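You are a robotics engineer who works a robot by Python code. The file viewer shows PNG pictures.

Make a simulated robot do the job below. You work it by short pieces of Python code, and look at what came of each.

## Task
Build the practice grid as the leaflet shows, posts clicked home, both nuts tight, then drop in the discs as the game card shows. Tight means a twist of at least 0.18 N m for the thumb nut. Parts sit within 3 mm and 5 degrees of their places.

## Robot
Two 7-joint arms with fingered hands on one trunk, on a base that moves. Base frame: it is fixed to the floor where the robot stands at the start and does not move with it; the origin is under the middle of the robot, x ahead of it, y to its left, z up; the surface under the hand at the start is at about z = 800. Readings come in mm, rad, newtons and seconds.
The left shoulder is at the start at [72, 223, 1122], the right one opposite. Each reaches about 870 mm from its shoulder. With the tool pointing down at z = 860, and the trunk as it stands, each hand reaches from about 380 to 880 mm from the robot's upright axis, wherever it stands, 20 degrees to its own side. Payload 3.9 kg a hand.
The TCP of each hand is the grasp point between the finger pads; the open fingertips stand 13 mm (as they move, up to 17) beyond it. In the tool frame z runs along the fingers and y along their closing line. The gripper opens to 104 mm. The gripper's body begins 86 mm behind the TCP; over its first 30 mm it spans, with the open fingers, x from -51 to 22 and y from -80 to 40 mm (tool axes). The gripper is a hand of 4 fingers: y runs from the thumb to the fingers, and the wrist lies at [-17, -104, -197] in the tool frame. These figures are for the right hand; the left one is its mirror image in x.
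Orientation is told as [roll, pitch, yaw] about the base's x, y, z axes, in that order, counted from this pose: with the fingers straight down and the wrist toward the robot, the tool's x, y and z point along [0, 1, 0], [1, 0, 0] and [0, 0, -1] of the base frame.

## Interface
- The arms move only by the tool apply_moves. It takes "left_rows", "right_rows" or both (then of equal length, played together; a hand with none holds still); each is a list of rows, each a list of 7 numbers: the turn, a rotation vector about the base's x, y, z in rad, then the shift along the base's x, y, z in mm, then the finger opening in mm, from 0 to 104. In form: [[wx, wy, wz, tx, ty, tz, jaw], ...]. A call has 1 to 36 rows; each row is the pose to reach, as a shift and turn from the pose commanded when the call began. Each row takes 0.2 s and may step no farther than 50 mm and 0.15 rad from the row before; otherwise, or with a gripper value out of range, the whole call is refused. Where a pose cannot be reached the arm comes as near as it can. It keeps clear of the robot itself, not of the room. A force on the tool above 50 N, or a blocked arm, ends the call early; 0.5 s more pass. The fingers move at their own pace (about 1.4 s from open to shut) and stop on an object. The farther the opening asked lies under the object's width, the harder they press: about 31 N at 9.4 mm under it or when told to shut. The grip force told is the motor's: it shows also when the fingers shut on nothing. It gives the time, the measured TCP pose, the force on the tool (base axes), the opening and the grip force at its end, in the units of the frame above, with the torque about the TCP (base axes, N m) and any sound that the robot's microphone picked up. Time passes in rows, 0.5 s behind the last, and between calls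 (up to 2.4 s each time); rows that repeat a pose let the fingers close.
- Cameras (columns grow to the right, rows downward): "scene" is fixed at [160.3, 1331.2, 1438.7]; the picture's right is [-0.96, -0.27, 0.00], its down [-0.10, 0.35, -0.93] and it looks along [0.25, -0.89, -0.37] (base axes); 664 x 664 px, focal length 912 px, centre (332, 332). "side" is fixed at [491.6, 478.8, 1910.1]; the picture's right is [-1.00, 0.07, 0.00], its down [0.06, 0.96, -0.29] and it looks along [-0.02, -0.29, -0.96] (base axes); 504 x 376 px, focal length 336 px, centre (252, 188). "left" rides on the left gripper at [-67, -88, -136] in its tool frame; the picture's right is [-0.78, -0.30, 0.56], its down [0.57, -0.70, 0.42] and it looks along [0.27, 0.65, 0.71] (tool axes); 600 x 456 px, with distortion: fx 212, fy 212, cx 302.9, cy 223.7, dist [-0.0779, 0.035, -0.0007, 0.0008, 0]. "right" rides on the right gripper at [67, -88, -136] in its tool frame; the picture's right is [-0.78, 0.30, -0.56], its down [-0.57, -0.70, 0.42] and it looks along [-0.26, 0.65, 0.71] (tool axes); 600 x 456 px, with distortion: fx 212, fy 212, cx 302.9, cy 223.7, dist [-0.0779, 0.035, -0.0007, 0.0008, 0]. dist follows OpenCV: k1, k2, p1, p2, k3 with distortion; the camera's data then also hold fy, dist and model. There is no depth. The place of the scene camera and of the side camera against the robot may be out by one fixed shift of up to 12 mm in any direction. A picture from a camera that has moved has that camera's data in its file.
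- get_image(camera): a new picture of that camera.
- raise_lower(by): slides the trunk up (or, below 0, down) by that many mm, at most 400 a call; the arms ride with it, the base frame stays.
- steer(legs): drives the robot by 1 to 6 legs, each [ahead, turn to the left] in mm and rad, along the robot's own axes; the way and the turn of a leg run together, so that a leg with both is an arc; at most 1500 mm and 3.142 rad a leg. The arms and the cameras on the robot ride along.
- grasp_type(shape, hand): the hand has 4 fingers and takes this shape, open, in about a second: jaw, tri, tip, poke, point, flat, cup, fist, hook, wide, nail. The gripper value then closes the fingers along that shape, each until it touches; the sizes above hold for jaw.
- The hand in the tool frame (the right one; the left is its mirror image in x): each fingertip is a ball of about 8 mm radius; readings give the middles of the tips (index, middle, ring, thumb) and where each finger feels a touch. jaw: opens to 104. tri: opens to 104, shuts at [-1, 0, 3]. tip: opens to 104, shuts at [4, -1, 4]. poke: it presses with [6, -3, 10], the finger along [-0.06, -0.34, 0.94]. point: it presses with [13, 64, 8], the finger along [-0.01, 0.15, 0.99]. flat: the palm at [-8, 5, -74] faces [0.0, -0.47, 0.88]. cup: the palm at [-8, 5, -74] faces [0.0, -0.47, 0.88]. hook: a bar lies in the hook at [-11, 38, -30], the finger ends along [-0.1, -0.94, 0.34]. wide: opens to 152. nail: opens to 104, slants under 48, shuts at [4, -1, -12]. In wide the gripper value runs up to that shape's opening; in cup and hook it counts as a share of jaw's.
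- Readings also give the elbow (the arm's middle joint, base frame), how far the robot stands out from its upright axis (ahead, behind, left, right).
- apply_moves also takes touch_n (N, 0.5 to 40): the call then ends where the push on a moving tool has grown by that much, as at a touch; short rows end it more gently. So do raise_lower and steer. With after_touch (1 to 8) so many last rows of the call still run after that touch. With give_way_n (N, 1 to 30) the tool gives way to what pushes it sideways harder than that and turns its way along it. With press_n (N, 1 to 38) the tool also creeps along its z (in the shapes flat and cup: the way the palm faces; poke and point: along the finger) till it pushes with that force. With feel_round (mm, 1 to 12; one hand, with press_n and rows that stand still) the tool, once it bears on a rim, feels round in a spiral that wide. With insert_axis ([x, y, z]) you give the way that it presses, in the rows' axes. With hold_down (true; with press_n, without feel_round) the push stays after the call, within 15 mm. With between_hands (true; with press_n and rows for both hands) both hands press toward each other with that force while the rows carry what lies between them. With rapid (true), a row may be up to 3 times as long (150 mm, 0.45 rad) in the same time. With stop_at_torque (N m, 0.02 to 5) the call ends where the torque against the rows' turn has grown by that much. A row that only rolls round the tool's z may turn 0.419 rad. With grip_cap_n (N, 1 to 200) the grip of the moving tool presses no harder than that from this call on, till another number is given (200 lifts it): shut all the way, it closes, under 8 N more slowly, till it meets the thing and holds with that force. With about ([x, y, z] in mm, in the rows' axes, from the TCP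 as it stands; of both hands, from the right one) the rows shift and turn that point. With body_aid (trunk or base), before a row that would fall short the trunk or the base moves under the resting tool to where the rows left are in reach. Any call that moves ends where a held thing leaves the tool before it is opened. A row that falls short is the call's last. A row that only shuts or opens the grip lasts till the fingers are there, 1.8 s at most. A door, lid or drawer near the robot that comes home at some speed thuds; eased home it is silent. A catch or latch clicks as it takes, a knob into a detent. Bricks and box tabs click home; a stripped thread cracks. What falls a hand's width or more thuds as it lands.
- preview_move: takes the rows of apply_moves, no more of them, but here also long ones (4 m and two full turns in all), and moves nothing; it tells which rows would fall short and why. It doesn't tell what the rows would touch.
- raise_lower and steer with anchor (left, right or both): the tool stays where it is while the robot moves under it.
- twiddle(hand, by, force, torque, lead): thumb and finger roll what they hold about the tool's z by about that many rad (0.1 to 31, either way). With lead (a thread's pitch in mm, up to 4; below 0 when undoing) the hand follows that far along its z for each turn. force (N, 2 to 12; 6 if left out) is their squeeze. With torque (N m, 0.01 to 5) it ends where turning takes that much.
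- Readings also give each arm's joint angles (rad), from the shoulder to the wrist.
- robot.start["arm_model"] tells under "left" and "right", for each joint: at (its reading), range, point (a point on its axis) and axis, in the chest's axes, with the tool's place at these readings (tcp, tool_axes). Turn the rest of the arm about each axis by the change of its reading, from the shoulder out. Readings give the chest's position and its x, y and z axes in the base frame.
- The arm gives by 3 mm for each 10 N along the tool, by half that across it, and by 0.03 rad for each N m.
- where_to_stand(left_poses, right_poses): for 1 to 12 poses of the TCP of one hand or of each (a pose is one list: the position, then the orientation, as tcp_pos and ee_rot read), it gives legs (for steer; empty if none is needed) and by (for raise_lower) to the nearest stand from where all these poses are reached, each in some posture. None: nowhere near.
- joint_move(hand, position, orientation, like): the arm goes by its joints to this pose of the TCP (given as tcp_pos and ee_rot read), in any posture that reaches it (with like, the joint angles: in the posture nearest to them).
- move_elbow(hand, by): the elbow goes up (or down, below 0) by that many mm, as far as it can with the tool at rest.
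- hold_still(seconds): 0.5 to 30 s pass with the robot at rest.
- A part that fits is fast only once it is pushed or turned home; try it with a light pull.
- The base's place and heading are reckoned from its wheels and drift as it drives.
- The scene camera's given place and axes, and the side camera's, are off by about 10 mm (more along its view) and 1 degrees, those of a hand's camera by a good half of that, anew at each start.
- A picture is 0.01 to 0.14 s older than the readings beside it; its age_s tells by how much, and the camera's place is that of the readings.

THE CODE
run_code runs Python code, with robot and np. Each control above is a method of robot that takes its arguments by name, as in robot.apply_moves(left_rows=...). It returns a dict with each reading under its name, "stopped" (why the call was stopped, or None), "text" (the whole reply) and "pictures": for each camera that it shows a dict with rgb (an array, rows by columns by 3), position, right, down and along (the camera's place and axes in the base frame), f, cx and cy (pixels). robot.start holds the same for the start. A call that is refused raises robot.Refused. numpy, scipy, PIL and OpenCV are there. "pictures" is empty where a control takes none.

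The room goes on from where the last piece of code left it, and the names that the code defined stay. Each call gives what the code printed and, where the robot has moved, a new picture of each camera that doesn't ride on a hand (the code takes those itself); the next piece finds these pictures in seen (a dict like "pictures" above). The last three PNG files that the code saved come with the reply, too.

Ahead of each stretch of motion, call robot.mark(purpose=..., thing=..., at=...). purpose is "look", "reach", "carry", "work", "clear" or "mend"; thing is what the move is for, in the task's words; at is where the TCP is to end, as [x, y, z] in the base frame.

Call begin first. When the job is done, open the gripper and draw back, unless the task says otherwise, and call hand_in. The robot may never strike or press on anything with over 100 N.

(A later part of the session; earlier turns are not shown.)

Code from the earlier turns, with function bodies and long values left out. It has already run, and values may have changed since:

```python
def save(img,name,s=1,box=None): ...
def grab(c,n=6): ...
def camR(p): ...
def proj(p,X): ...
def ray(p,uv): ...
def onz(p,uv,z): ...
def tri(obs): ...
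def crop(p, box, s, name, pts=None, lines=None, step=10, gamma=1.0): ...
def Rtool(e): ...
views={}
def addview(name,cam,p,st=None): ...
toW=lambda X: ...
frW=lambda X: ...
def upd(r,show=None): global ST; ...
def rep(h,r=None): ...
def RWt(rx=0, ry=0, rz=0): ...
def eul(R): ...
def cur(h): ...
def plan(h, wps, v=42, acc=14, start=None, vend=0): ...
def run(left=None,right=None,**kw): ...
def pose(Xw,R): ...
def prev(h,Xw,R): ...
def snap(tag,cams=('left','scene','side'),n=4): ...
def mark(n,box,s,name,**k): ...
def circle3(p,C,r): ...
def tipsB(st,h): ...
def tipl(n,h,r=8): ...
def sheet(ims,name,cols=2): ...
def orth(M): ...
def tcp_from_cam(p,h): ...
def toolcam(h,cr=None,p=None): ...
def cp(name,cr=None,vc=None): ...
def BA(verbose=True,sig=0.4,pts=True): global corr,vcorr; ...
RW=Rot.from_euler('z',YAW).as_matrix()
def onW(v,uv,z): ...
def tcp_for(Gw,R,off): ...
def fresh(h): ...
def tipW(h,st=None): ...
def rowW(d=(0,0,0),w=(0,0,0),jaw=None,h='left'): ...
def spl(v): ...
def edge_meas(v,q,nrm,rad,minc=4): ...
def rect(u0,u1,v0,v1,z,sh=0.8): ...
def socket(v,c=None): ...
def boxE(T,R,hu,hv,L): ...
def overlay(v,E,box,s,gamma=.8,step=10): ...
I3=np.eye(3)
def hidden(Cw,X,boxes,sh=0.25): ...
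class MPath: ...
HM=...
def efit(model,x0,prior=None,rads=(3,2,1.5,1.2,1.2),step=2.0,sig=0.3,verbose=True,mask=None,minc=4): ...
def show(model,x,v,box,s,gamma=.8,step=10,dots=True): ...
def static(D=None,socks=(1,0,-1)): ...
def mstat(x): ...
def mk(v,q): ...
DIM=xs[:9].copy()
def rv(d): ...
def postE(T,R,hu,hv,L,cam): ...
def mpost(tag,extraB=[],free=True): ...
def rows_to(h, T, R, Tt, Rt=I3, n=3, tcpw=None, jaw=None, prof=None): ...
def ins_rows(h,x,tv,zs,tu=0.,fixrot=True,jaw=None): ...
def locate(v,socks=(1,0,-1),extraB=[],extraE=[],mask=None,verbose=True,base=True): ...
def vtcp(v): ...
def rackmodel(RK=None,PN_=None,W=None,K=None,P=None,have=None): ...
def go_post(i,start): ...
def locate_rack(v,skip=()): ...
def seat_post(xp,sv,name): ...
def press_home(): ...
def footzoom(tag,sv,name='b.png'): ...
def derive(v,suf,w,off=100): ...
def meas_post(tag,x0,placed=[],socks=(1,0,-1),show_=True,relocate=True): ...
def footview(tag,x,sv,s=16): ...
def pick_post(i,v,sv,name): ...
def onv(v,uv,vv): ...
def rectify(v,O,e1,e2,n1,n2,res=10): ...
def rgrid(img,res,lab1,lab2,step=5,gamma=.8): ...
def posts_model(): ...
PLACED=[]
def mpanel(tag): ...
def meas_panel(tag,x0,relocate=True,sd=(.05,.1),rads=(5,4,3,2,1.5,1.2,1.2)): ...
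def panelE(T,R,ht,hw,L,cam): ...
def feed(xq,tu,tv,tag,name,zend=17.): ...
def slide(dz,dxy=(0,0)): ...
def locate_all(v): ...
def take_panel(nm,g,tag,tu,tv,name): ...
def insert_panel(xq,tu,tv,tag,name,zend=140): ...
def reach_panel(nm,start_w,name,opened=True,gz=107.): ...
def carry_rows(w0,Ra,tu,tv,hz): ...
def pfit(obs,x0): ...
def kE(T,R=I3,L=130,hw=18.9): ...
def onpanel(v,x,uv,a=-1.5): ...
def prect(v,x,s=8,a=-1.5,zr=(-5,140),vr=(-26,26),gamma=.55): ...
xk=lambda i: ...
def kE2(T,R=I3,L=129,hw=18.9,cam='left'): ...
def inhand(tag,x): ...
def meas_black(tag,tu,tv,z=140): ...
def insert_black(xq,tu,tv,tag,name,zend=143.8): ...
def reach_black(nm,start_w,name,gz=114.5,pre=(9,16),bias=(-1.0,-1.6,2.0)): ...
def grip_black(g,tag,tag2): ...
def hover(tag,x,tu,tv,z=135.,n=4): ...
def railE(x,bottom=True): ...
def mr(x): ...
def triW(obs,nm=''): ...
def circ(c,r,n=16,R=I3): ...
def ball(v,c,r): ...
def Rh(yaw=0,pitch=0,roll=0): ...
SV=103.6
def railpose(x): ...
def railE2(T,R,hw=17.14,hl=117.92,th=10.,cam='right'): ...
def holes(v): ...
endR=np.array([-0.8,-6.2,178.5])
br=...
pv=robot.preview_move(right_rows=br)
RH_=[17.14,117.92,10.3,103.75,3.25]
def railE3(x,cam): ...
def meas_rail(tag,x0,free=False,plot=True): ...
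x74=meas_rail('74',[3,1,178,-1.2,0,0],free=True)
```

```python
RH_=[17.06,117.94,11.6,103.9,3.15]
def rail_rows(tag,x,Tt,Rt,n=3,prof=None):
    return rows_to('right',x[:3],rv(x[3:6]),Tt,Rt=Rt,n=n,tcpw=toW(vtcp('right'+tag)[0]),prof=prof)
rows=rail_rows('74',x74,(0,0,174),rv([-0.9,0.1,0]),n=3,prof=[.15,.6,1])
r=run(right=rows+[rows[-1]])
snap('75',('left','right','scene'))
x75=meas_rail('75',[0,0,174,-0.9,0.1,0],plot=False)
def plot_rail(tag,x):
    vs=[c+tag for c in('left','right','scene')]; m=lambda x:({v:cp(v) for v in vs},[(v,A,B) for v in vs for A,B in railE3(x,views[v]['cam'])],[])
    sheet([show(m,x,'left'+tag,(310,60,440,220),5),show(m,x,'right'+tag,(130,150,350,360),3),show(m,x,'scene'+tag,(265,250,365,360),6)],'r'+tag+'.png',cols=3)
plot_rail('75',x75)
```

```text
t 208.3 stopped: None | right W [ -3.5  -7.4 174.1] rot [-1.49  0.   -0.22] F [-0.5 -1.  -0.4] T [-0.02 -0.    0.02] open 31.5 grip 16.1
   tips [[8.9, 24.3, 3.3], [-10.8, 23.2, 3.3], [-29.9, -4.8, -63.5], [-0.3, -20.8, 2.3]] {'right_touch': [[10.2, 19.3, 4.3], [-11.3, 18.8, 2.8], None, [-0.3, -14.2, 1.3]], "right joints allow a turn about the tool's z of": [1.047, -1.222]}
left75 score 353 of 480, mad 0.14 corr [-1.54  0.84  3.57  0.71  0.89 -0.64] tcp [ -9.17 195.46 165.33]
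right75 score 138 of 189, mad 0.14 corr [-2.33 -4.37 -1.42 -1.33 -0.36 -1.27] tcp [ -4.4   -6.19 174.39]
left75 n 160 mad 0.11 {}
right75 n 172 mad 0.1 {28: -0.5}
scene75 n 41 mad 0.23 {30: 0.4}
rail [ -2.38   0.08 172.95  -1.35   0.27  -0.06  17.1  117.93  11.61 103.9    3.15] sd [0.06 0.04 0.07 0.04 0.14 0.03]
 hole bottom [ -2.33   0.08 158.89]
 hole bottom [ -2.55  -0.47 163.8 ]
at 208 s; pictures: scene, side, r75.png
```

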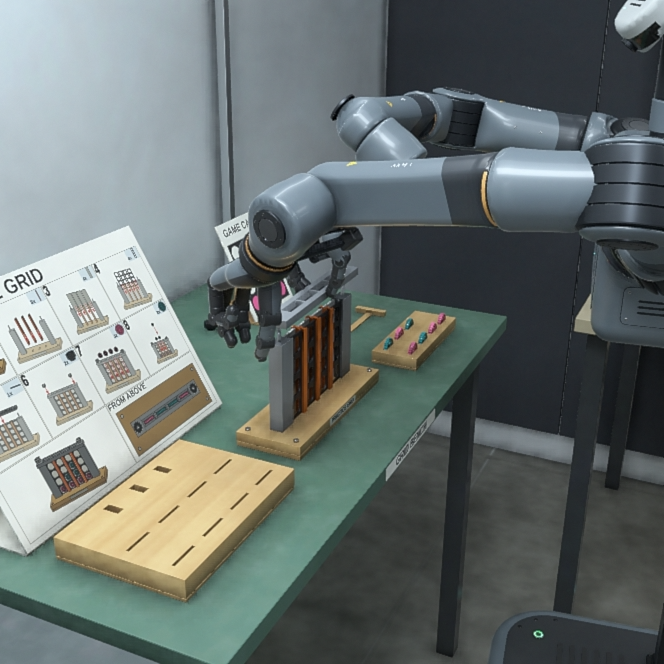

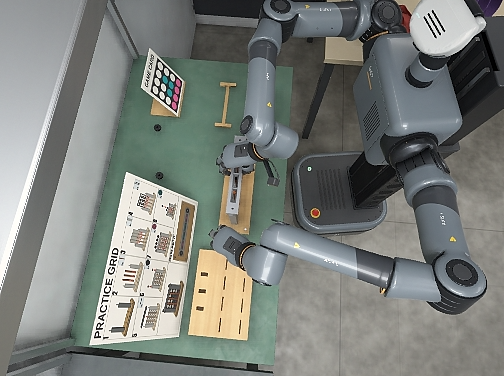

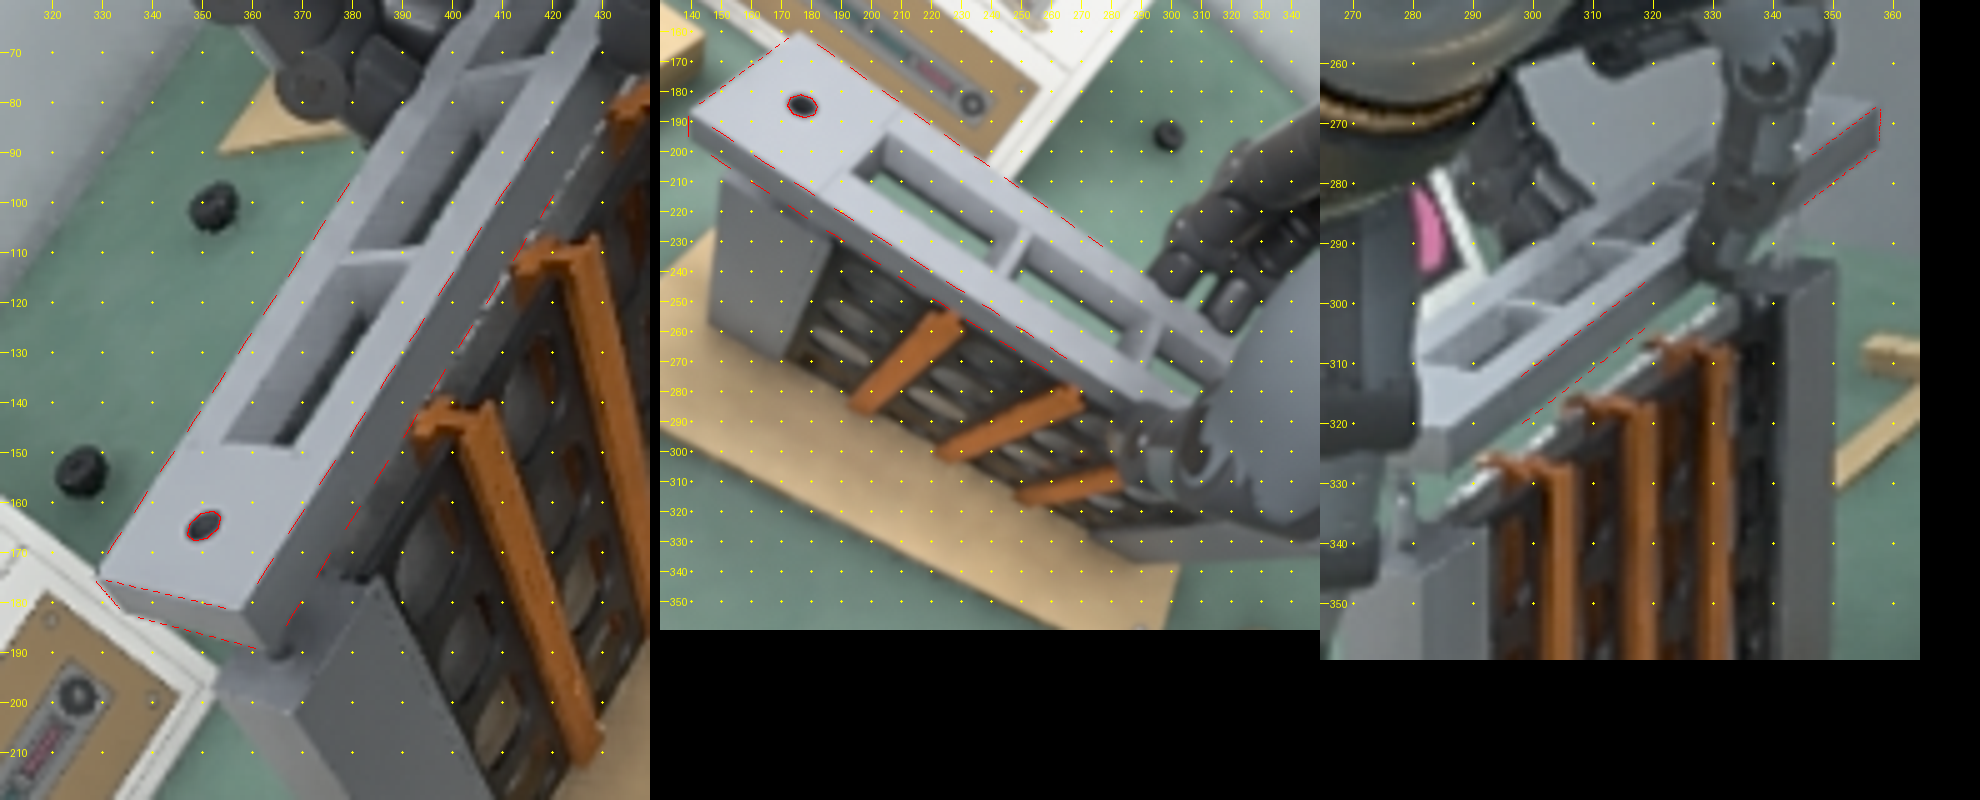

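```python
rows=[rowW((1.1,0.1,0.3),h='right'),rowW((2.2,0.2,0.4),h='right')]
r=run(right=rows+[rows[-1]]*2); print(r['right_joint angles'],r['right_elbow'])
snap('76',('left','right','scene'))
x76=meas_rail('76',[0,0.2,173.3,-1.3,0.2,0],plot=False)
```

```text
t 209.1 stopped: None | right W [ -1.   -6.9 173.7] rot [-1.49  0.   -0.22] F [ 0.6  0.3 -0.2] T [0.01 0.   0.04] open 31.5 grip 16.1
   tips [[8.9, 24.3, 3.3], [-10.8, 23.2, 3.3], [-29.9, -4.8, -63.5], [-0.3, -20.8, 2.3]] {'left_mean force': [0.07, 0.24, 0.14], 'right_mean force': [0.18, -0.19, -1.03], 'right_touch': [[8.9, 18.9, 4.2], [-11.1, 19.2, 2.8], None, [-0.5, -15.8, 2.1]], "right joints allow a turn about the tool's z of": [1.047, -1.222]}
[1.7, 0.389, -1.192, 1.463, -2.08, 1.688, -1.627] [375.0, -198.9, 1191.0]
left76 score 353 of 481, mad 0.14 corr [-1.54  0.63  3.69  0.59  0.94 -0.54] tcp [ -9.16 195.52 165.3 ]
right76 score 131 of 190, mad 0.16 corr [-2.44 -4.85 -1.26 -0.63  0.07 -1.3 ] tcp [ -2.19  -6.44 174.7 ]
left76 n 163 mad 0.09 {}
right76 n 170 mad 0.1 {28: -0.5}
scene76 n 41 mad 0.26 {30: 0.4}
rail [ -0.15  -0.11 173.22  -1.41   0.3   -0.12  17.11 117.93  11.63 103.9    3.15] sd [0.06 0.04 0.07 0.04 0.14 0.03]
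 hole bottom [  0.01  -0.13 159.04]
 hole bottom [ -0.43  -0.67 164.15]
at 209 s; pictures: scene, side
```

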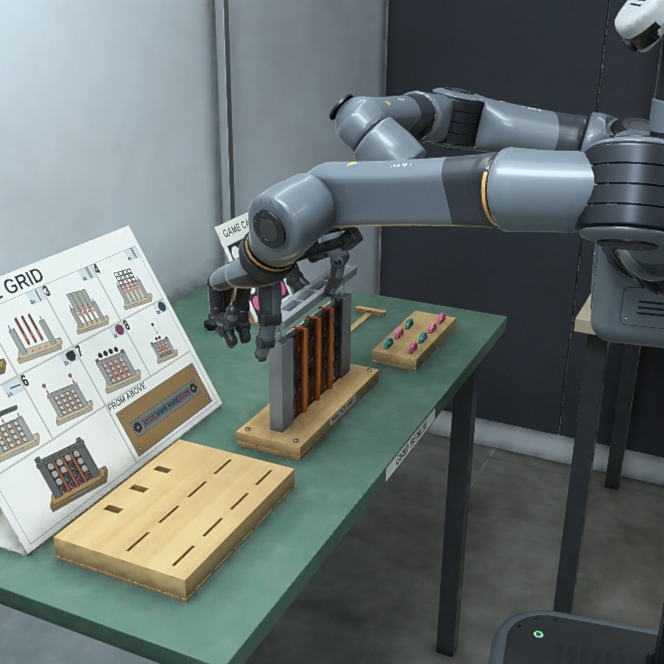

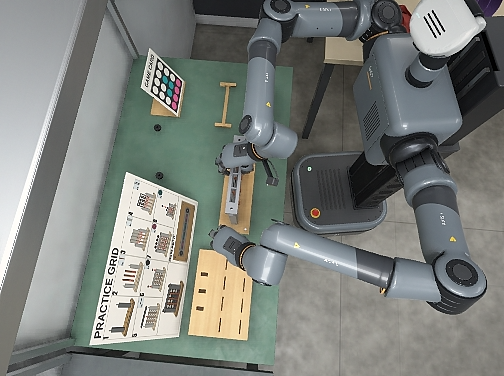

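```python
robot.mark(purpose='carry',thing='grey top rail',at=frW((-2,-6.3,145)).tolist())
rows=[rowW((0.1,0.2,-1.3),h='right'),rowW((0.15,0.3,-2.7),h='right'),rowW((0.15,0.3,-4),h='right')]
r=run(right=rows+[rows[-1]],touch_n=3)
snap('77',('left','right','scene'))
x77=meas_rail('77',[0,0.2,169.3,-1.3,0.2,0],plot=False); print(holes('right76'),holes('right77'))
```

```text
t 210.2 stopped: None | right W [  0.2  -8.  169.9] rot [-1.49  0.   -0.22] F [0.1 0.2 0.5] T [0.03 0.04 0.03] open 31.5 grip 15.7
   tips [[8.9, 24.3, 3.3], [-10.8, 23.2, 3.3], [-29.9, -4.8, -63.5], [-0.3, -20.8, 2.3]] {'right_touch': [[9.7, 18.4, 4.1], [-11.3, 18.9, 3.1], None, [0.4, -15.0, 2.0]], "right joints allow a turn about the tool's z of": [1.047, -1.222]}
left77 score 344 of 469, mad 0.14 corr [-1.6   0.75  3.76  0.64  1.05 -0.66] tcp [ -9.37 195.58 165.33]
right77 score 137 of 187, mad 0.14 corr [-3.87 -3.32  0.49 -1.39  0.15 -1.65] tcp [ -1.7   -6.57 170.82]
left77 n 163 mad 0.07 {}
right77 n 169 mad 0.12 {}
scene77 n 39 mad 0.25 {30: 0.4, 33: 0.4}
rail [  0.27  -0.26 169.65   0.05   0.39   0.06  17.11 117.92  11.58 103.91   3.14] sd [0.06 0.04 0.07 0.04 0.13 0.04]
 hole bottom [  0.08   0.05 158.15]
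 hole bottom [  0.3   -0.56 157.99]
[[176.96 184.88]
 [378.08 320.  ]] [[177.22 182.87]
 [376.26 319.9 ]]
at 210 s; pictures: scene, side
```

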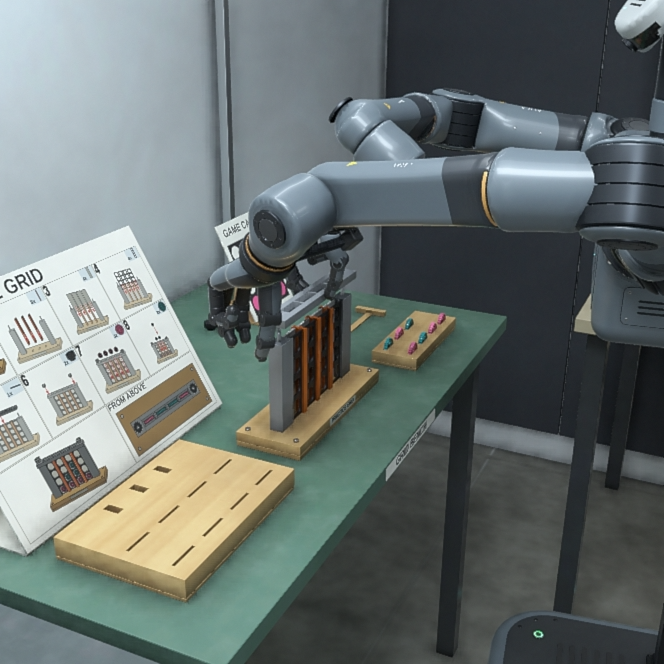

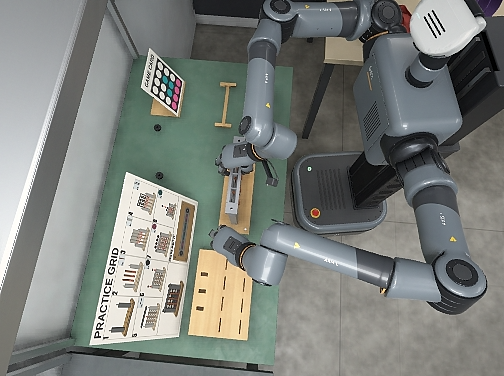

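```python
def cylE(v,c,r,z0,z1):
    o=toW(cp(v)['position']); d=np.array([c[0]-o[0],c[1]-o[1],0]); d/=np.linalg.norm(d); n=np.array([-d[1],d[0],0])
    return [(np.r_[c[:2],z0]+s*r*n,np.r_[c[:2],z1]+s*r*n) for s in(1,-1)]
def fitstud(s,VS):
    def m(x):
        C={v:cp(v) for v in VS}; E=[]
        for v in VS:
            E+=[(v,A,B) for A,B in cylE(v,x[:2],x[2],133,143)+cylE(v,x[:2],x[3],145,156)]
        return C,E,[]
    x0=np.array([0,s*103.6,2.5,2.5]); x=efit(m,x0,prior=lambda x:(x-x0)/[1,1,.3,.3],rads=(1.5,1.2,1,1),step=1.0); print(x,efit.sd); return x,m
sl,ml=fitstud(1,['left51','left52','left57','left59','left60','left64','left65','left69','left70','left71','left74','scene49','scene70'])
sr,mr_=fitstud(-1,['left49','left50','left52','left53','left57','left60','left64','left65','left68','left69','left70','left71','scene49','scene53'])
ims=[]
for v in ['left71','left74','left60','left65','left70','scene49']:
    q=proj(cp(v),frW((0,103.6,146)))[0].round(); ims.append(show(ml,sl,v,(q[0]-18,q[1]-18,q[0]+18,q[1]+18),9,step=5))
for v in ['left71','left53','left60','left65','left70','scene49']:
    q=proj(cp(v),frW((0,-103.6,146)))[0].round(); ims.append(show(mr_,sr,v,(q[0]-18,q[1]-18,q[0]+18,q[1]+18),9,step=5))
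sheet(ims,'s77.png',cols=6); plot_rail('77',x77)
```

```text
left51 n 22 mad 0.3 {2: 0.6}
left52 n 22 mad 0.29 {4: -0.4, 6: 0.5}
left57 n 18 mad 0.13 {}
left59 n 18 mad 0.19 {}
left60 n 1 mad 0.22 {}
left64 n 18 mad 0.22 {22: -0.5}
left65 n 35 mad 0.2 {27: 0.6}
left69 n 19 mad 0.21 {}
left70 n 36 mad 0.2 {}
left71 n 30 mad 0.31 {36: -0.8, 37: -0.7}
left74 n 23 mad 0.54 {40: -0.9, 41: -0.8, 42: 0.4}
scene49 n 23 mad 0.38 {45: -0.4, 46: 0.4}
scene70 n 25 mad 0.4 {49: -0.5, 50: 0.4, 51: 0.4}
[ -0.25 103.03   2.76   2.63] [0.03 0.04 0.04 0.03]
left49 n 22 mad 0.16 {}
left50 n 23 mad 0.2 {6: 0.4}
left52 n 29 mad 0.12 {}
left53 n 51 mad 0.29 {13: -0.4, 15: 0.4}
left57 n 16 mad 0.22 {}
left60 n 44 mad 0.1 {23: 0.5}
left64 n 14 mad 0.62 {26: -0.8, 27: -0.7}
left65 n 36 mad 0.15 {}
left68 n 14 mad 0.44 {35: -0.9}
left69 n 13 mad 0.28 {38: 0.8, 39: -0.9}
left70 n 33 mad 0.26 {41: 0.4}
left71 n 3 mad 0.18 {}
scene49 n 23 mad 0.33 {49: -0.4, 51: -0.7}
scene53 n 22 mad 0.21 {55: -0.7}
[  -0.33 -103.53    2.85    1.92] [0.04 0.03 0.02 0.02]
at 210 s; pictures: s77.png, r77.png
```

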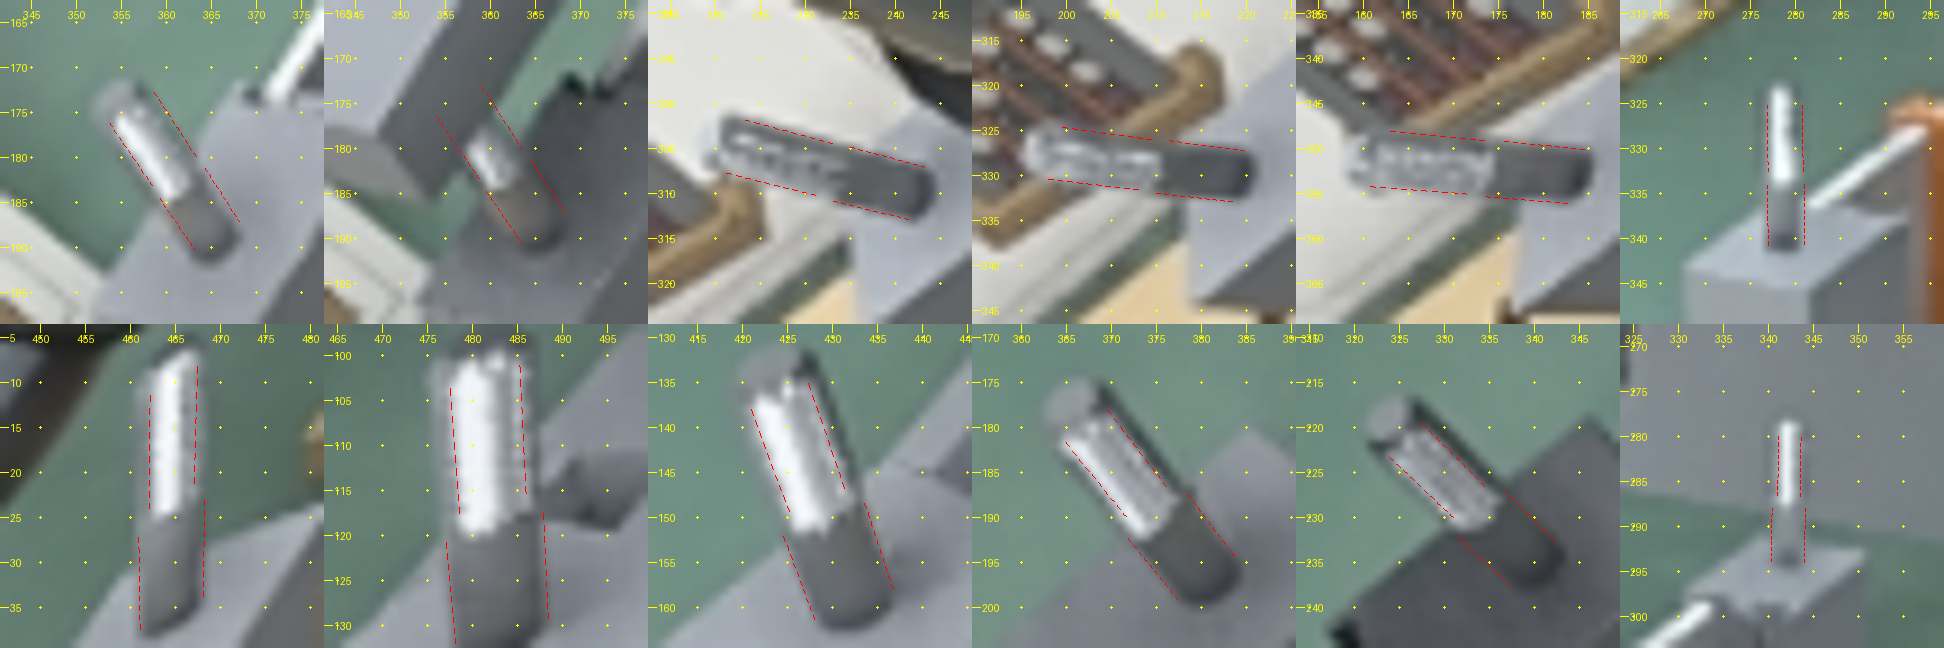

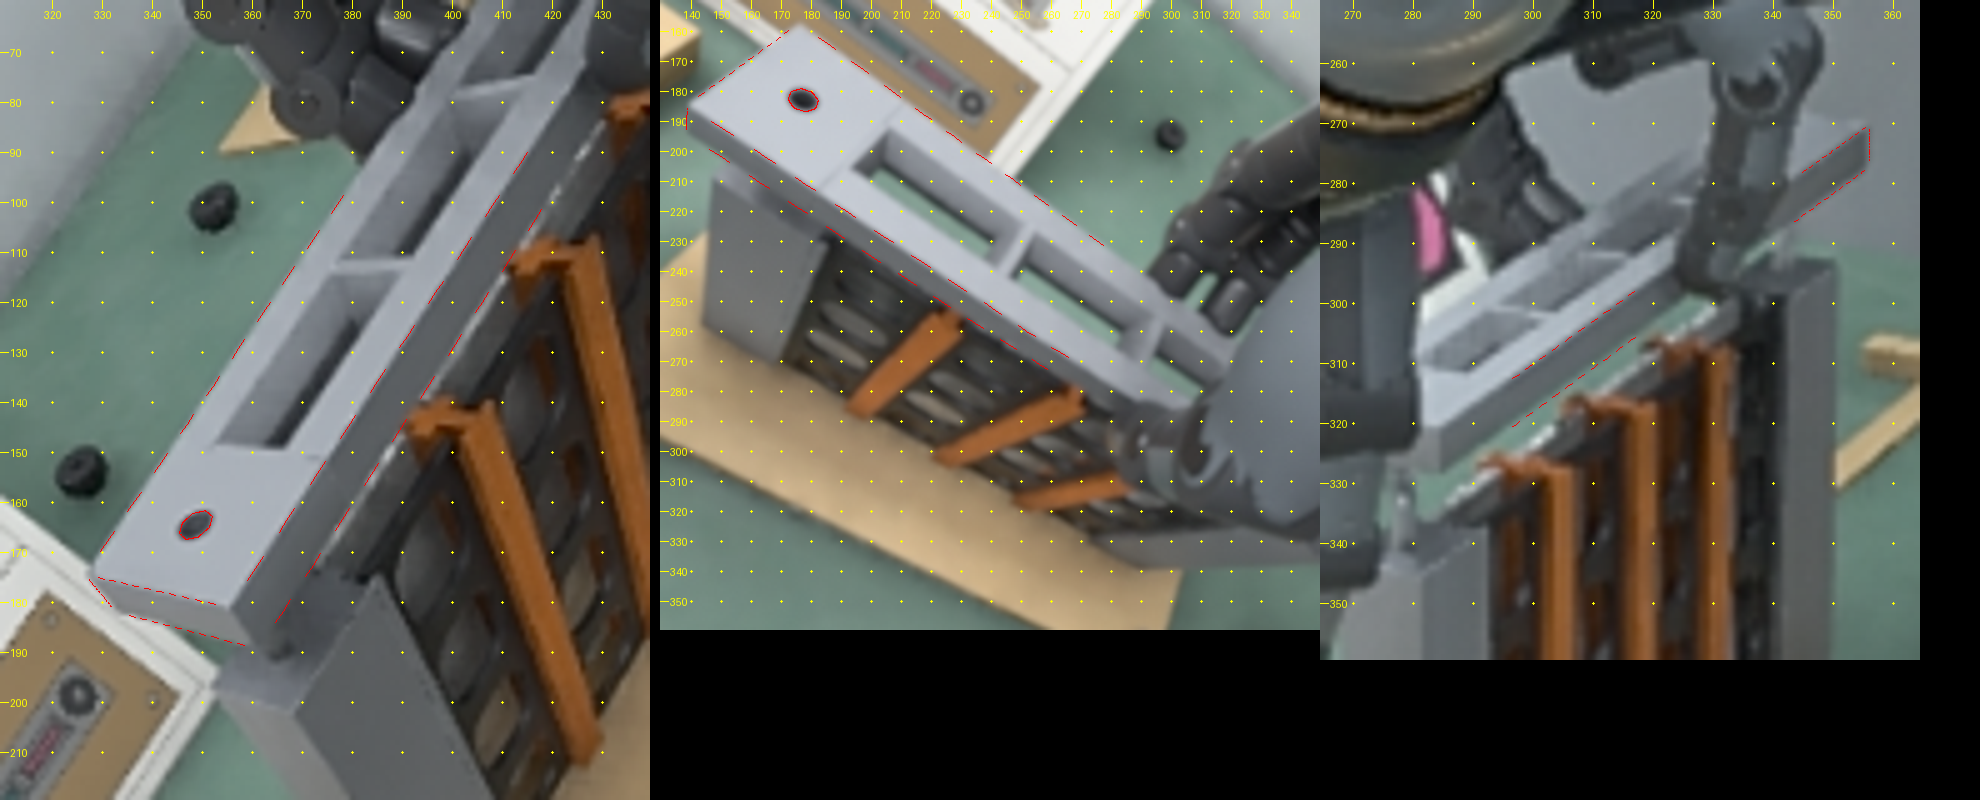

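```python
views['scene77']['p']['rgb']=grab('scene',10)['rgb']; views['left77']['p']['rgb']=grab('left',10)['rgb']; views['right77']['p']['rgb']=grab('right',10)['rgb']
def eres(v,A,B,rad=1.5,n=12,minc=2):
    p=cp(v); X=np.linspace(np.array(A,float),np.array(B,float),n); q=proj(p,frW(X)); tg=q[-1]-q[0]; tg/=np.linalg.norm(tg); nr=np.tile([tg[1],-tg[0]],(n,1))
    off=edge_meas(v,q,nr,rad,minc); c=X.mean(0); J=np.array([(proj(p,frW(c+e))[0]-proj(p,frW(c))[0])@nr[0] for e in I3])
    return np.nanmedian(off),np.nanstd(off),int((~np.isnan(off)).sum()),J.round(2)
a_,b_,p_,su,sv,hu,vi,vo,H=DIM
T=x77[:3];R=rv(x77[3:6]); hw,hl,th=x77[6:9]; c=lambda a,b,z=0:T+R@np.array([a,b,z])
for nm,A,B in [('railR',c(-hw,-hl,-2),c(-hw,-hl,-th+2)),('railL',c(-hw,hl,-2),c(-hw,hl,-th+2)),
  ('upR front-out',(-hu,-vo,100),(-hu,-vo,128)),('upR front-in',(-hu,-vi,100),(-hu,-vi,126)),('upL front-out',(-hu,vo,100),(-hu,vo,128)),('upL front-in',(-hu,vi,100),(-hu,vi,126)),('upL back-out',(hu,vo,70),(hu,vo,95)),
  ('rail top L',c(-hw,20),c(-hw,110)),('rail bot L',c(-hw,20,-th),c(-hw,110,-th)),('rail top R',c(-hw,-115),c(-hw,-75)),('rail bot R',c(-hw,-115,-th),c(-hw,-75,-th)),
  ('upR top front',(-hu,-vo+2,H),(-hu,-vi-4,H)),('upL top front',(-hu,vi+4,H),(-hu,vo-2,H)),('upL top out',(-hu+2,vo,H),(hu-6,vo,H))]:
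    o,s,n,J=eres('scene77',A,B); print('%-14s off %.2f sd %.2f n %d'%(nm,o,s,n),J)
print()
for v in ('left77','right77'):
  for nm,A,B in [('railL near',c(-hw,hl,-2),c(-hw,hl,-th+2)),('railL far',c(hw,hl,-2),c(hw,hl,-th+2)),('rail end top',c(-hw+2,hl),c(hw-2,hl)),('rail near top',c(-hw,80),c(-hw,hl-2)),('rail far top',c(hw,80),c(hw,hl-2)),
     ('upL front-out',(-hu,vo,100),(-hu,vo,128)),('upL front-in',(-hu,vi,100),(-hu,vi,126)),('upL back-out',(hu,vo,100),(hu,vo,128)),('upL top front',(-hu,vi+4,H),(-hu,vo-2,H)),('upL top out',(-hu+2,vo,H),(hu-4,vo,H))]:
    o,s,n,J=eres(v,A,B); print(v,'%-14s off %.2f sd %.2f n %d'%(nm,o,s,n),J)
E=circ((0,103.6,132.08),2.9,16)
sheet([overlay('left77',E,(340,160,390,210),12,gamma=.6,step=5),overlay('right77',E,(140,185,200,235),12,gamma=.6,step=5),overlay('scene77',E,(265,305,305,355),12,gamma=.6,step=5)],'t77.png',cols=3) if False else None
sheet([overlay('left77',E,(340,160,390,210),12,gamma=.6,step=5),overlay('right77',E,(145,185,197,235),12,gamma=.6,step=5),overlay('scene77',E,(265,305,305,355),12,gamma=.6,step=5)],'t77.png',cols=3)
```

```text
railR          off -0.41 sd 0.16 n 12 [-0.6  -0.26  0.  ]
railL          off -0.22 sd 0.05 n 12 [-0.67 -0.36  0.  ]
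upR front-out  off 0.26 sd 0.10 n 12 [ 0.59  0.26 -0.  ]
upR front-in   off -0.13 sd 0.14 n 12 [0.6  0.27 0.  ]
upL front-out  off -0.13 sd 0.05 n 12 [0.65 0.35 0.  ]
upL front-in   off -0.09 sd 0.04 n 12 [ 0.64  0.34 -0.  ]
upL back-out   off -0.12 sd 0.07 n 12 [ 0.64  0.36 -0.  ]
rail top L     off -0.27 sd 0.07 n 12 [-0.47 -0.   -0.56]
rail bot L     off -0.41 sd 0.07 n 12 [-0.48 -0.   -0.55]
rail top R     off -0.10 sd 0.04 n 12 [-0.43 -0.   -0.5 ]
rail bot R     off -0.20 sd 0.05 n 12 [-0.43 -0.   -0.5 ]
upR top front  off -0.47 sd 0.37 n 12 [-0.44  0.   -0.48]
upL top front  off -0.75 sd 0.51 n 12 [-0.5  -0.   -0.55]
upL top out    off 0.15 sd 0.53 n 12 [-0.    0.33 -0.67]

left77 railL near     off -0.10 sd 0.03 n 12 [-0.65 -1.1   0.  ]
left77 railL far      off 0.21 sd 0.16 n 12 [-0.45 -1.    0.  ]
left77 rail end top   off 0.08 sd 0.35 n 12 [-0.    1.05 -0.57]
left77 rail near top  off -0.00 sd 0.07 n 12 [-0.92 -0.   -0.83]
left77 rail far top   off 0.05 sd 0.23 n 12 [-0.7  -0.   -0.83]
left77 upL front-out  off 0.05 sd 0.09 n 12 [ 0.52  0.89 -0.  ]
left77 upL front-in   off -0.12 sd 0.06 n 12 [ 0.68  0.79 -0.  ]
left77 upL back-out   off 0.08 sd 0.46 n 12 [ 0.42  0.86 -0.  ]
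left77 upL top front  off -0.11 sd 0.48 n 12 [-0.86 -0.   -0.63]
left77 upL top out    off -0.37 sd 0.11 n 12 [ 0.    0.96 -0.41]
right77 railL near     off 0.24 sd 0.31 n 10 [ 1.19 -1.52 -0.01]
right77 railL far      off -1.55 sd 0.00 n 1 [ 0.73 -1.37 -0.01]
right77 rail end top   off -0.03 sd 0.20 n 12 [0.   1.58 0.64]
right77 rail near top  off 0.04 sd 0.06 n 12 [-1.43 -0.   -0.73]
right77 rail far top   off -0.12 sd 0.04 n 12 [-1.07 -0.   -0.81]
right77 upL front-out  off 0.20 sd 0.07 n 12 [-0.83  1.18  0.  ]
right77 upL front-in   off -0.13 sd 0.12 n 12 [-0.33  1.2   0.  ]
right77 upL back-out   off 0.61 sd 0.38 n 3 [-0.63  1.13  0.  ]
right77 upL top front  off -0.15 sd 0.60 n 12 [-1.21 -0.   -0.53]
right77 upL top out    off -0.47 sd 0.59 n 6 [0.   1.33 0.41]
at 210 s; pictures: t77.png
```

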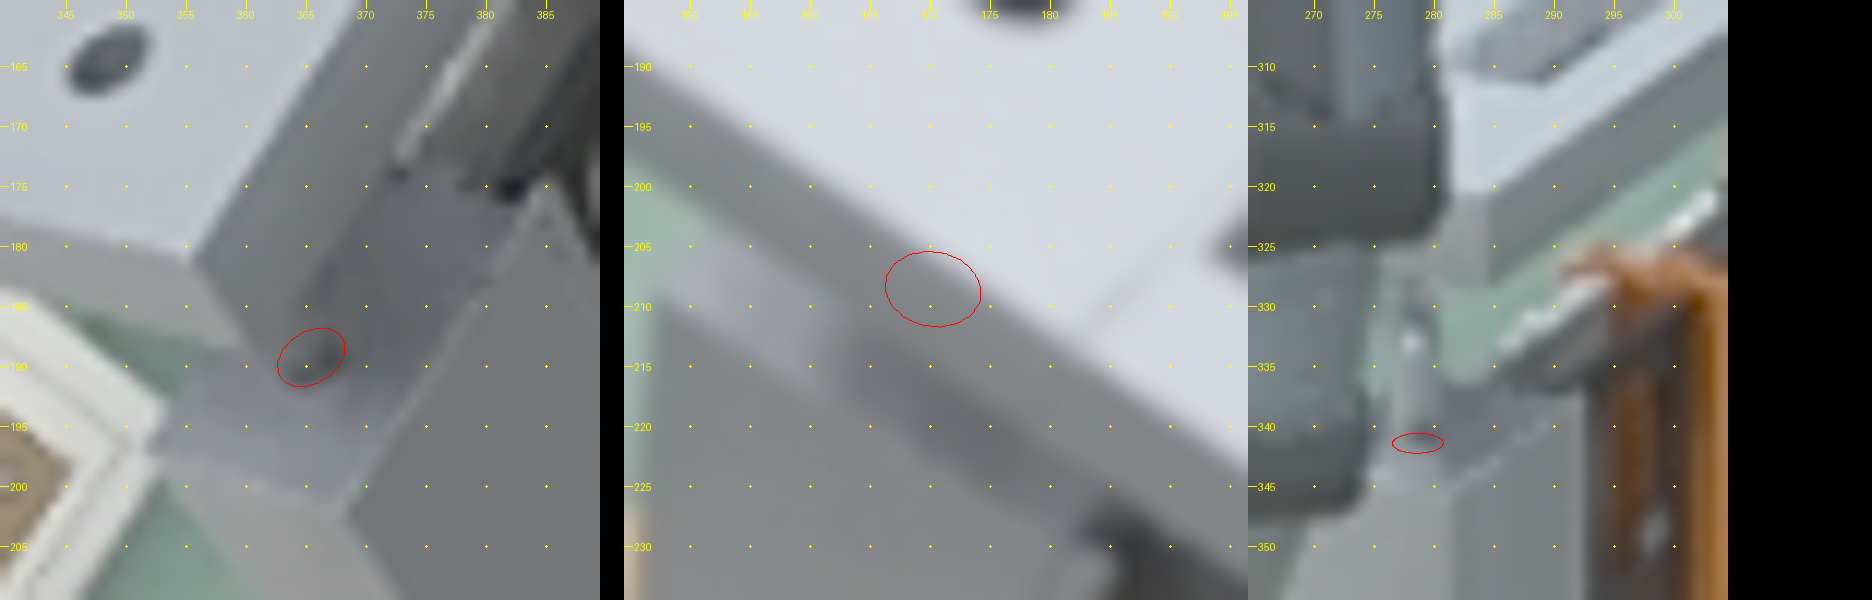

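```python
robot.mark(purpose='work',thing='grey top rail',at=frW((-2.3,-6.3,145)).tolist())
rows=[rowW(d,h='right') for d in [(-0.3,0.1,-0.4),(-0.6,0.25,-0.7),(-0.85,0.35,-1.0)]]
r=run(right=rows+[rows[-1]]*2); print(np.array(r['right_mean force'])@RW)
snap('78',('left','right','scene'))
x78=meas_rail('78',[-0.4,0,169,0,0.3,0],plot=False); print(holes('right77'),holes('right78'))
```

```text
t 211.3 stopped: None | right W [ -2.1  -7.8 168.2] rot [-1.49  0.   -0.22] F [ 0.6  0.2 -0.2] T [-0.01  0.02  0.  ] open 30.2 grip 16.4
   tips [[9.6, 22.9, 3.8], [-10.0, 22.8, 2.5], [-30.2, -4.2, -65.6], [-0.2, -22.1, 3.3]] {'left_mean force': [-0.17, 0.27, -0.24], 'right_mean force': [0.13, 0.14, -0.49], 'right_touch': [[9.2, 17.8, 4.4], [-11.2, 17.9, 3.5], None, [-0.5, -16.6, 3.1]], "right joints allow a turn about the tool's z of": [1.047, -1.222]}
[ 0.11  0.16 -0.49]
left78 score 347 of 473, mad 0.14 corr [-1.52  0.88  3.38  0.59  0.96 -0.69] tcp [ -9.13 195.47 165.41]
right78 score 144 of 190, mad 0.12 corr [-0.56 -3.62 -0.15 -1.19 -0.21 -1.23] tcp [ -3.27  -5.86 168.85]
left78 n 162 mad 0.17 {9: 0.4}
right78 n 172 mad 0.13 {22: -0.4, 23: -0.4}
scene78 n 41 mad 0.13 {}
rail [ -1.72   0.45 166.93  -1.83  -0.76  -0.5   17.07 117.94  11.65 103.9    3.15] sd [0.06 0.04 0.07 0.04 0.14 0.03]
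 hole bottom [ -0.64   0.33 151.97]
 hole bottom [ -2.49  -0.17 158.59]
[[177.21 182.87]
 [376.27 319.9 ]] [[176.84 185.24]
 [378.46 321.03]]
at 211 s; pictures: scene, side
```

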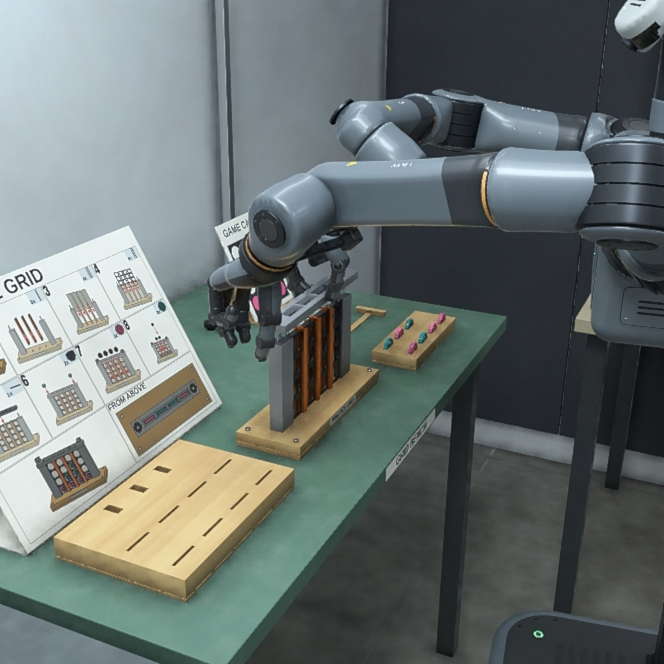

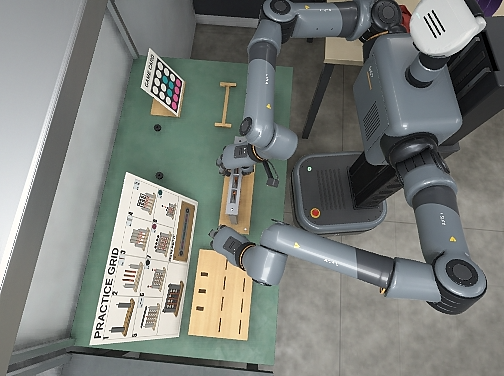

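```python
rows=[rowW(d,w,h='right') for d,w in [((0.2,0,-0.6),(0.6,0,0)),((0.5,0,-1.2),(1.2,0,0.05)),((0.8,0,-1.4),(1.4,0,0.1)),((1.1,0,-1.5),(1.4,0,0.15)),((1.35,0,-1.5),(1.4,0,0.15))]]
r=run(right=rows+[rows[-1]]*2); print(np.array(r['right_mean force'])@RW)
snap('79',('left','right','scene'))
x79=meas_rail('79',[-0.4,0.3,165.4,-0.8,0,0],plot=False); print(holes('right79'))
```

```text
t 212.8 stopped: None | right W [ -1.2  -8.  167.2] rot [ 0.    0.17 -0.22] F [ 0.9  0.5 -0.8] T [-0.02 -0.01  0.  ] open 30.2 grip 16.2
   tips [[9.6, 22.9, 3.8], [-10.0, 22.8, 2.5], [-30.2, -4.2, -65.6], [-0.2, -22.1, 3.3]] {'left_mean force': [-0.13, 0.11, -0.02], 'right_mean force': [0.33, 0.16, 0.15], 'right_touch': [[8.4, 18.1, 3.9], [-10.5, 17.9, 2.7], None, [0.0, -17.0, 3.4]], "right joints allow a turn about the tool's z of": [1.222, -1.222]}
[0.3  0.21 0.15]
left79 score 342 of 460, mad 0.14 corr [-1.24  0.7   3.42  0.55  0.84 -0.71] tcp [ -9.23 195.52 165.48]
right79 score 126 of 169, mad 0.15 corr [-2.   -1.91  0.12 -2.04  0.32 -0.99] tcp [ -2.36  -5.96 167.84]
left79 n 163 mad 0.09 {}
right79 n 173 mad 0.09 {28: -0.4}
scene79 n 41 mad 0.18 {}
rail [ -0.88   0.49 165.87  -2.39  -0.47  -0.47  17.08 117.94  11.61 103.9    3.19] sd [0.05 0.04 0.07 0.04 0.14 0.03]
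 hole bottom [  0.08   0.21 149.94]
 hole bottom [ -1.65  -0.2  158.6 ]
[[176.13 188.  ]
 [381.62 320.6 ]]
at 213 s; pictures: scene, side
```

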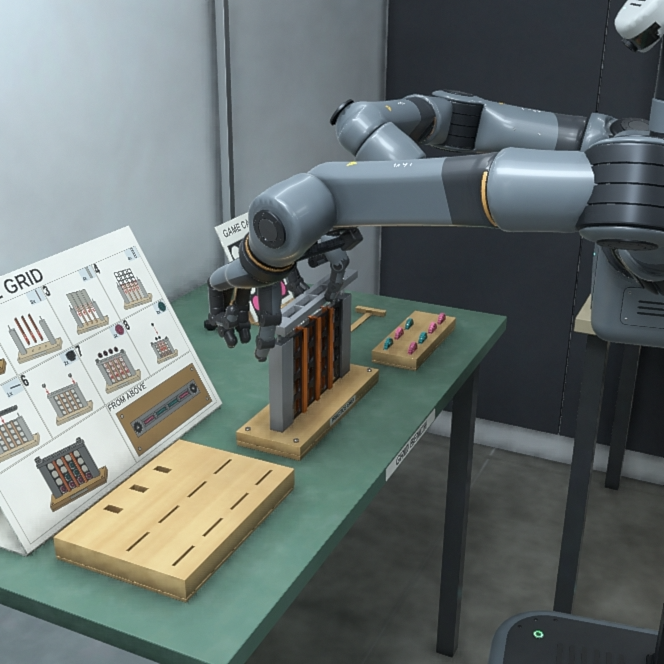

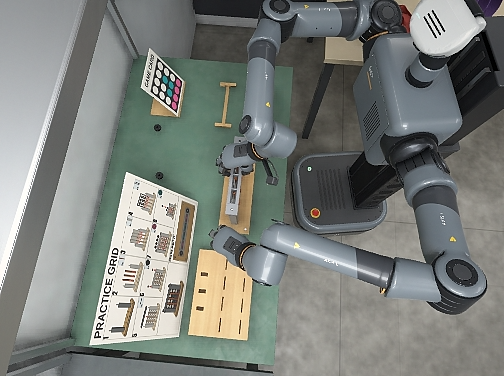

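```python
rows=[rowW(d,w,h='right') for d,w in [((0.25,0,0),(0,0,0.1)),((0.5,0,0),(0,0,0.2)),((0.7,0,0),(0,0,0.3))]]
r=run(right=rows+[rows[-1]]*2); print(np.array(r['right_mean force'])@RW)
snap('80',('left','right','scene'))
x80=meas_rail('80',[-0.4,0.3,165.6,-1.4,0,0],plot=False); print(holes('right80'))
```

```text
t 213.9 stopped: None | right W [  0.9  -6.9 167.7] rot [ 0.06  0.29 -0.22] F [-0.6 -0.8 -0.6] T [0.01 0.01 0.01] open 29.8 grip 15.9
   tips [[9.6, 22.9, 3.8], [-10.0, 22.8, 2.5], [-30.2, -4.2, -65.6], [-0.2, -22.1, 3.3]] {'left_mean force': [-0.24, -0.45, -0.1], 'right_mean force': [-0.95, -0.13, -0.72], 'right_touch': [[8.5, 17.9, 3.4], [-10.4, 17.9, 3.1], None, [0.4, -16.9, 2.8]], "right joints allow a turn about the tool's z of": [1.222, -1.047]}
[-0.92 -0.28 -0.72]
left80 score 340 of 462, mad 0.14 corr [-1.18  0.64  3.36  0.59  0.86 -0.62] tcp [ -9.17 195.33 165.48]
right80 score 126 of 164, mad 0.12 corr [-2.01 -2.9  -1.2  -0.85 -0.17 -1.14] tcp [ -0.76  -5.55 167.81]
left80 n 163 mad 0.1 {9: 0.4}
right80 n 173 mad 0.09 {22: -0.6}
scene80 n 41 mad 0.18 {30: -0.6}
rail [  0.2    0.66 166.11  -0.8   -0.45   0.14  17.1  117.93  11.65 103.91   3.15] sd [0.06 0.04 0.07 0.04 0.14 0.03]
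 hole bottom [  0.05   0.79 153.01]
 hole bottom [  0.53   0.2  155.91]
[[175.3  187.63]
 [379.45 320.31]]
at 214 s; pictures: scene, side
```

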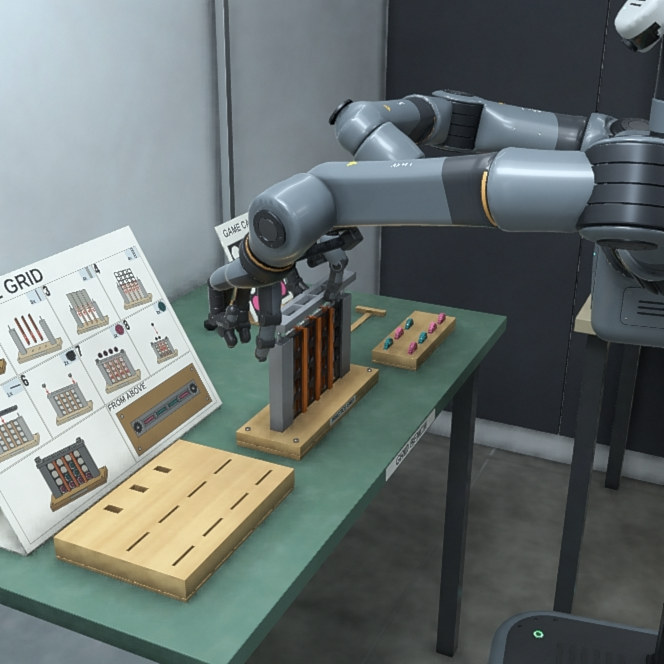

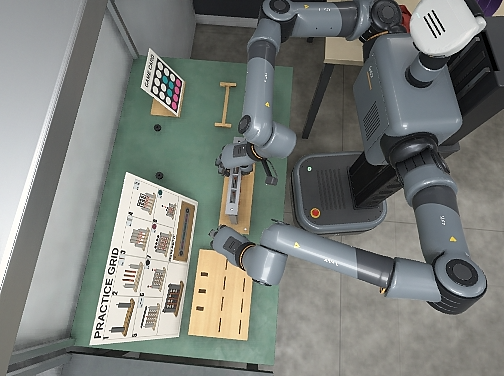

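```python
robot.mark(purpose='carry',thing='grey top rail',at=frW((-1.5,-5.8,145)).tolist())
rows=[rowW((-0.7,-0.15,-z),(0.6,0,0),h='right') for z in (2,6,10.5,15,19,21.5,23.5,25)]
r=run(right=rows,touch_n=5)
snap('81',('left','right','scene'))
x81=meas_rail('81',[-0.3,0.3,143.7,0,0,0],plot=False); plot_rail('81',x81)
```

```text
t 215.7 stopped: None | right W [  0.1  -7.5 145.4] rot [ 0.74 -0.06  0.3 ] F [0.8 0.5 3.4] T [0.01 0.03 0.  ] open 29.8 grip 16.1
   tips [[9.6, 22.9, 3.8], [-10.0, 22.8, 2.5], [-30.2, -4.2, -65.6], [-0.2, -22.1, 3.3]] {'right_touch': [[9.0, 18.4, 3.2], [-11.3, 17.4, 3.5], None, [0.5, -15.9, 3.0]], "right joints allow a turn about the tool's z of": [1.222, -1.222]}
left81 score 291 of 379, mad 0.11 corr [-0.33  0.3   2.95  0.37  0.46 -0.69] tcp [ -9.34 194.98 166.13]
right81 score 127 of 163, mad 0.13 corr [-0.86 -4.02  0.82 -0.38  0.01 -0.72] tcp [ -1.7   -6.18 145.5 ]
left81 n 158 mad 0.11 {4: -0.4, 5: -0.7, 9: 0.4, 10: 0.5}
right81 n 166 mad 0.13 {18: 0.5, 20: 0.9, 21: 0.7, 23: 0.4, 24: 0.6, 25: 1.6, 28: -0.5}
scene81 n 37 mad 0.05 {}
rail [ -0.72  -0.02 144.36   0.2    0.04   0.21  17.05 117.96  11.62 103.88   3.22] sd [0.06 0.05 0.08 0.05 0.15 0.04]
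 hole bottom [ -1.1   0.3 133.1]
 hole bottom [ -0.36  -0.26 132.37]
at 216 s; pictures: scene, side, r81.png
```

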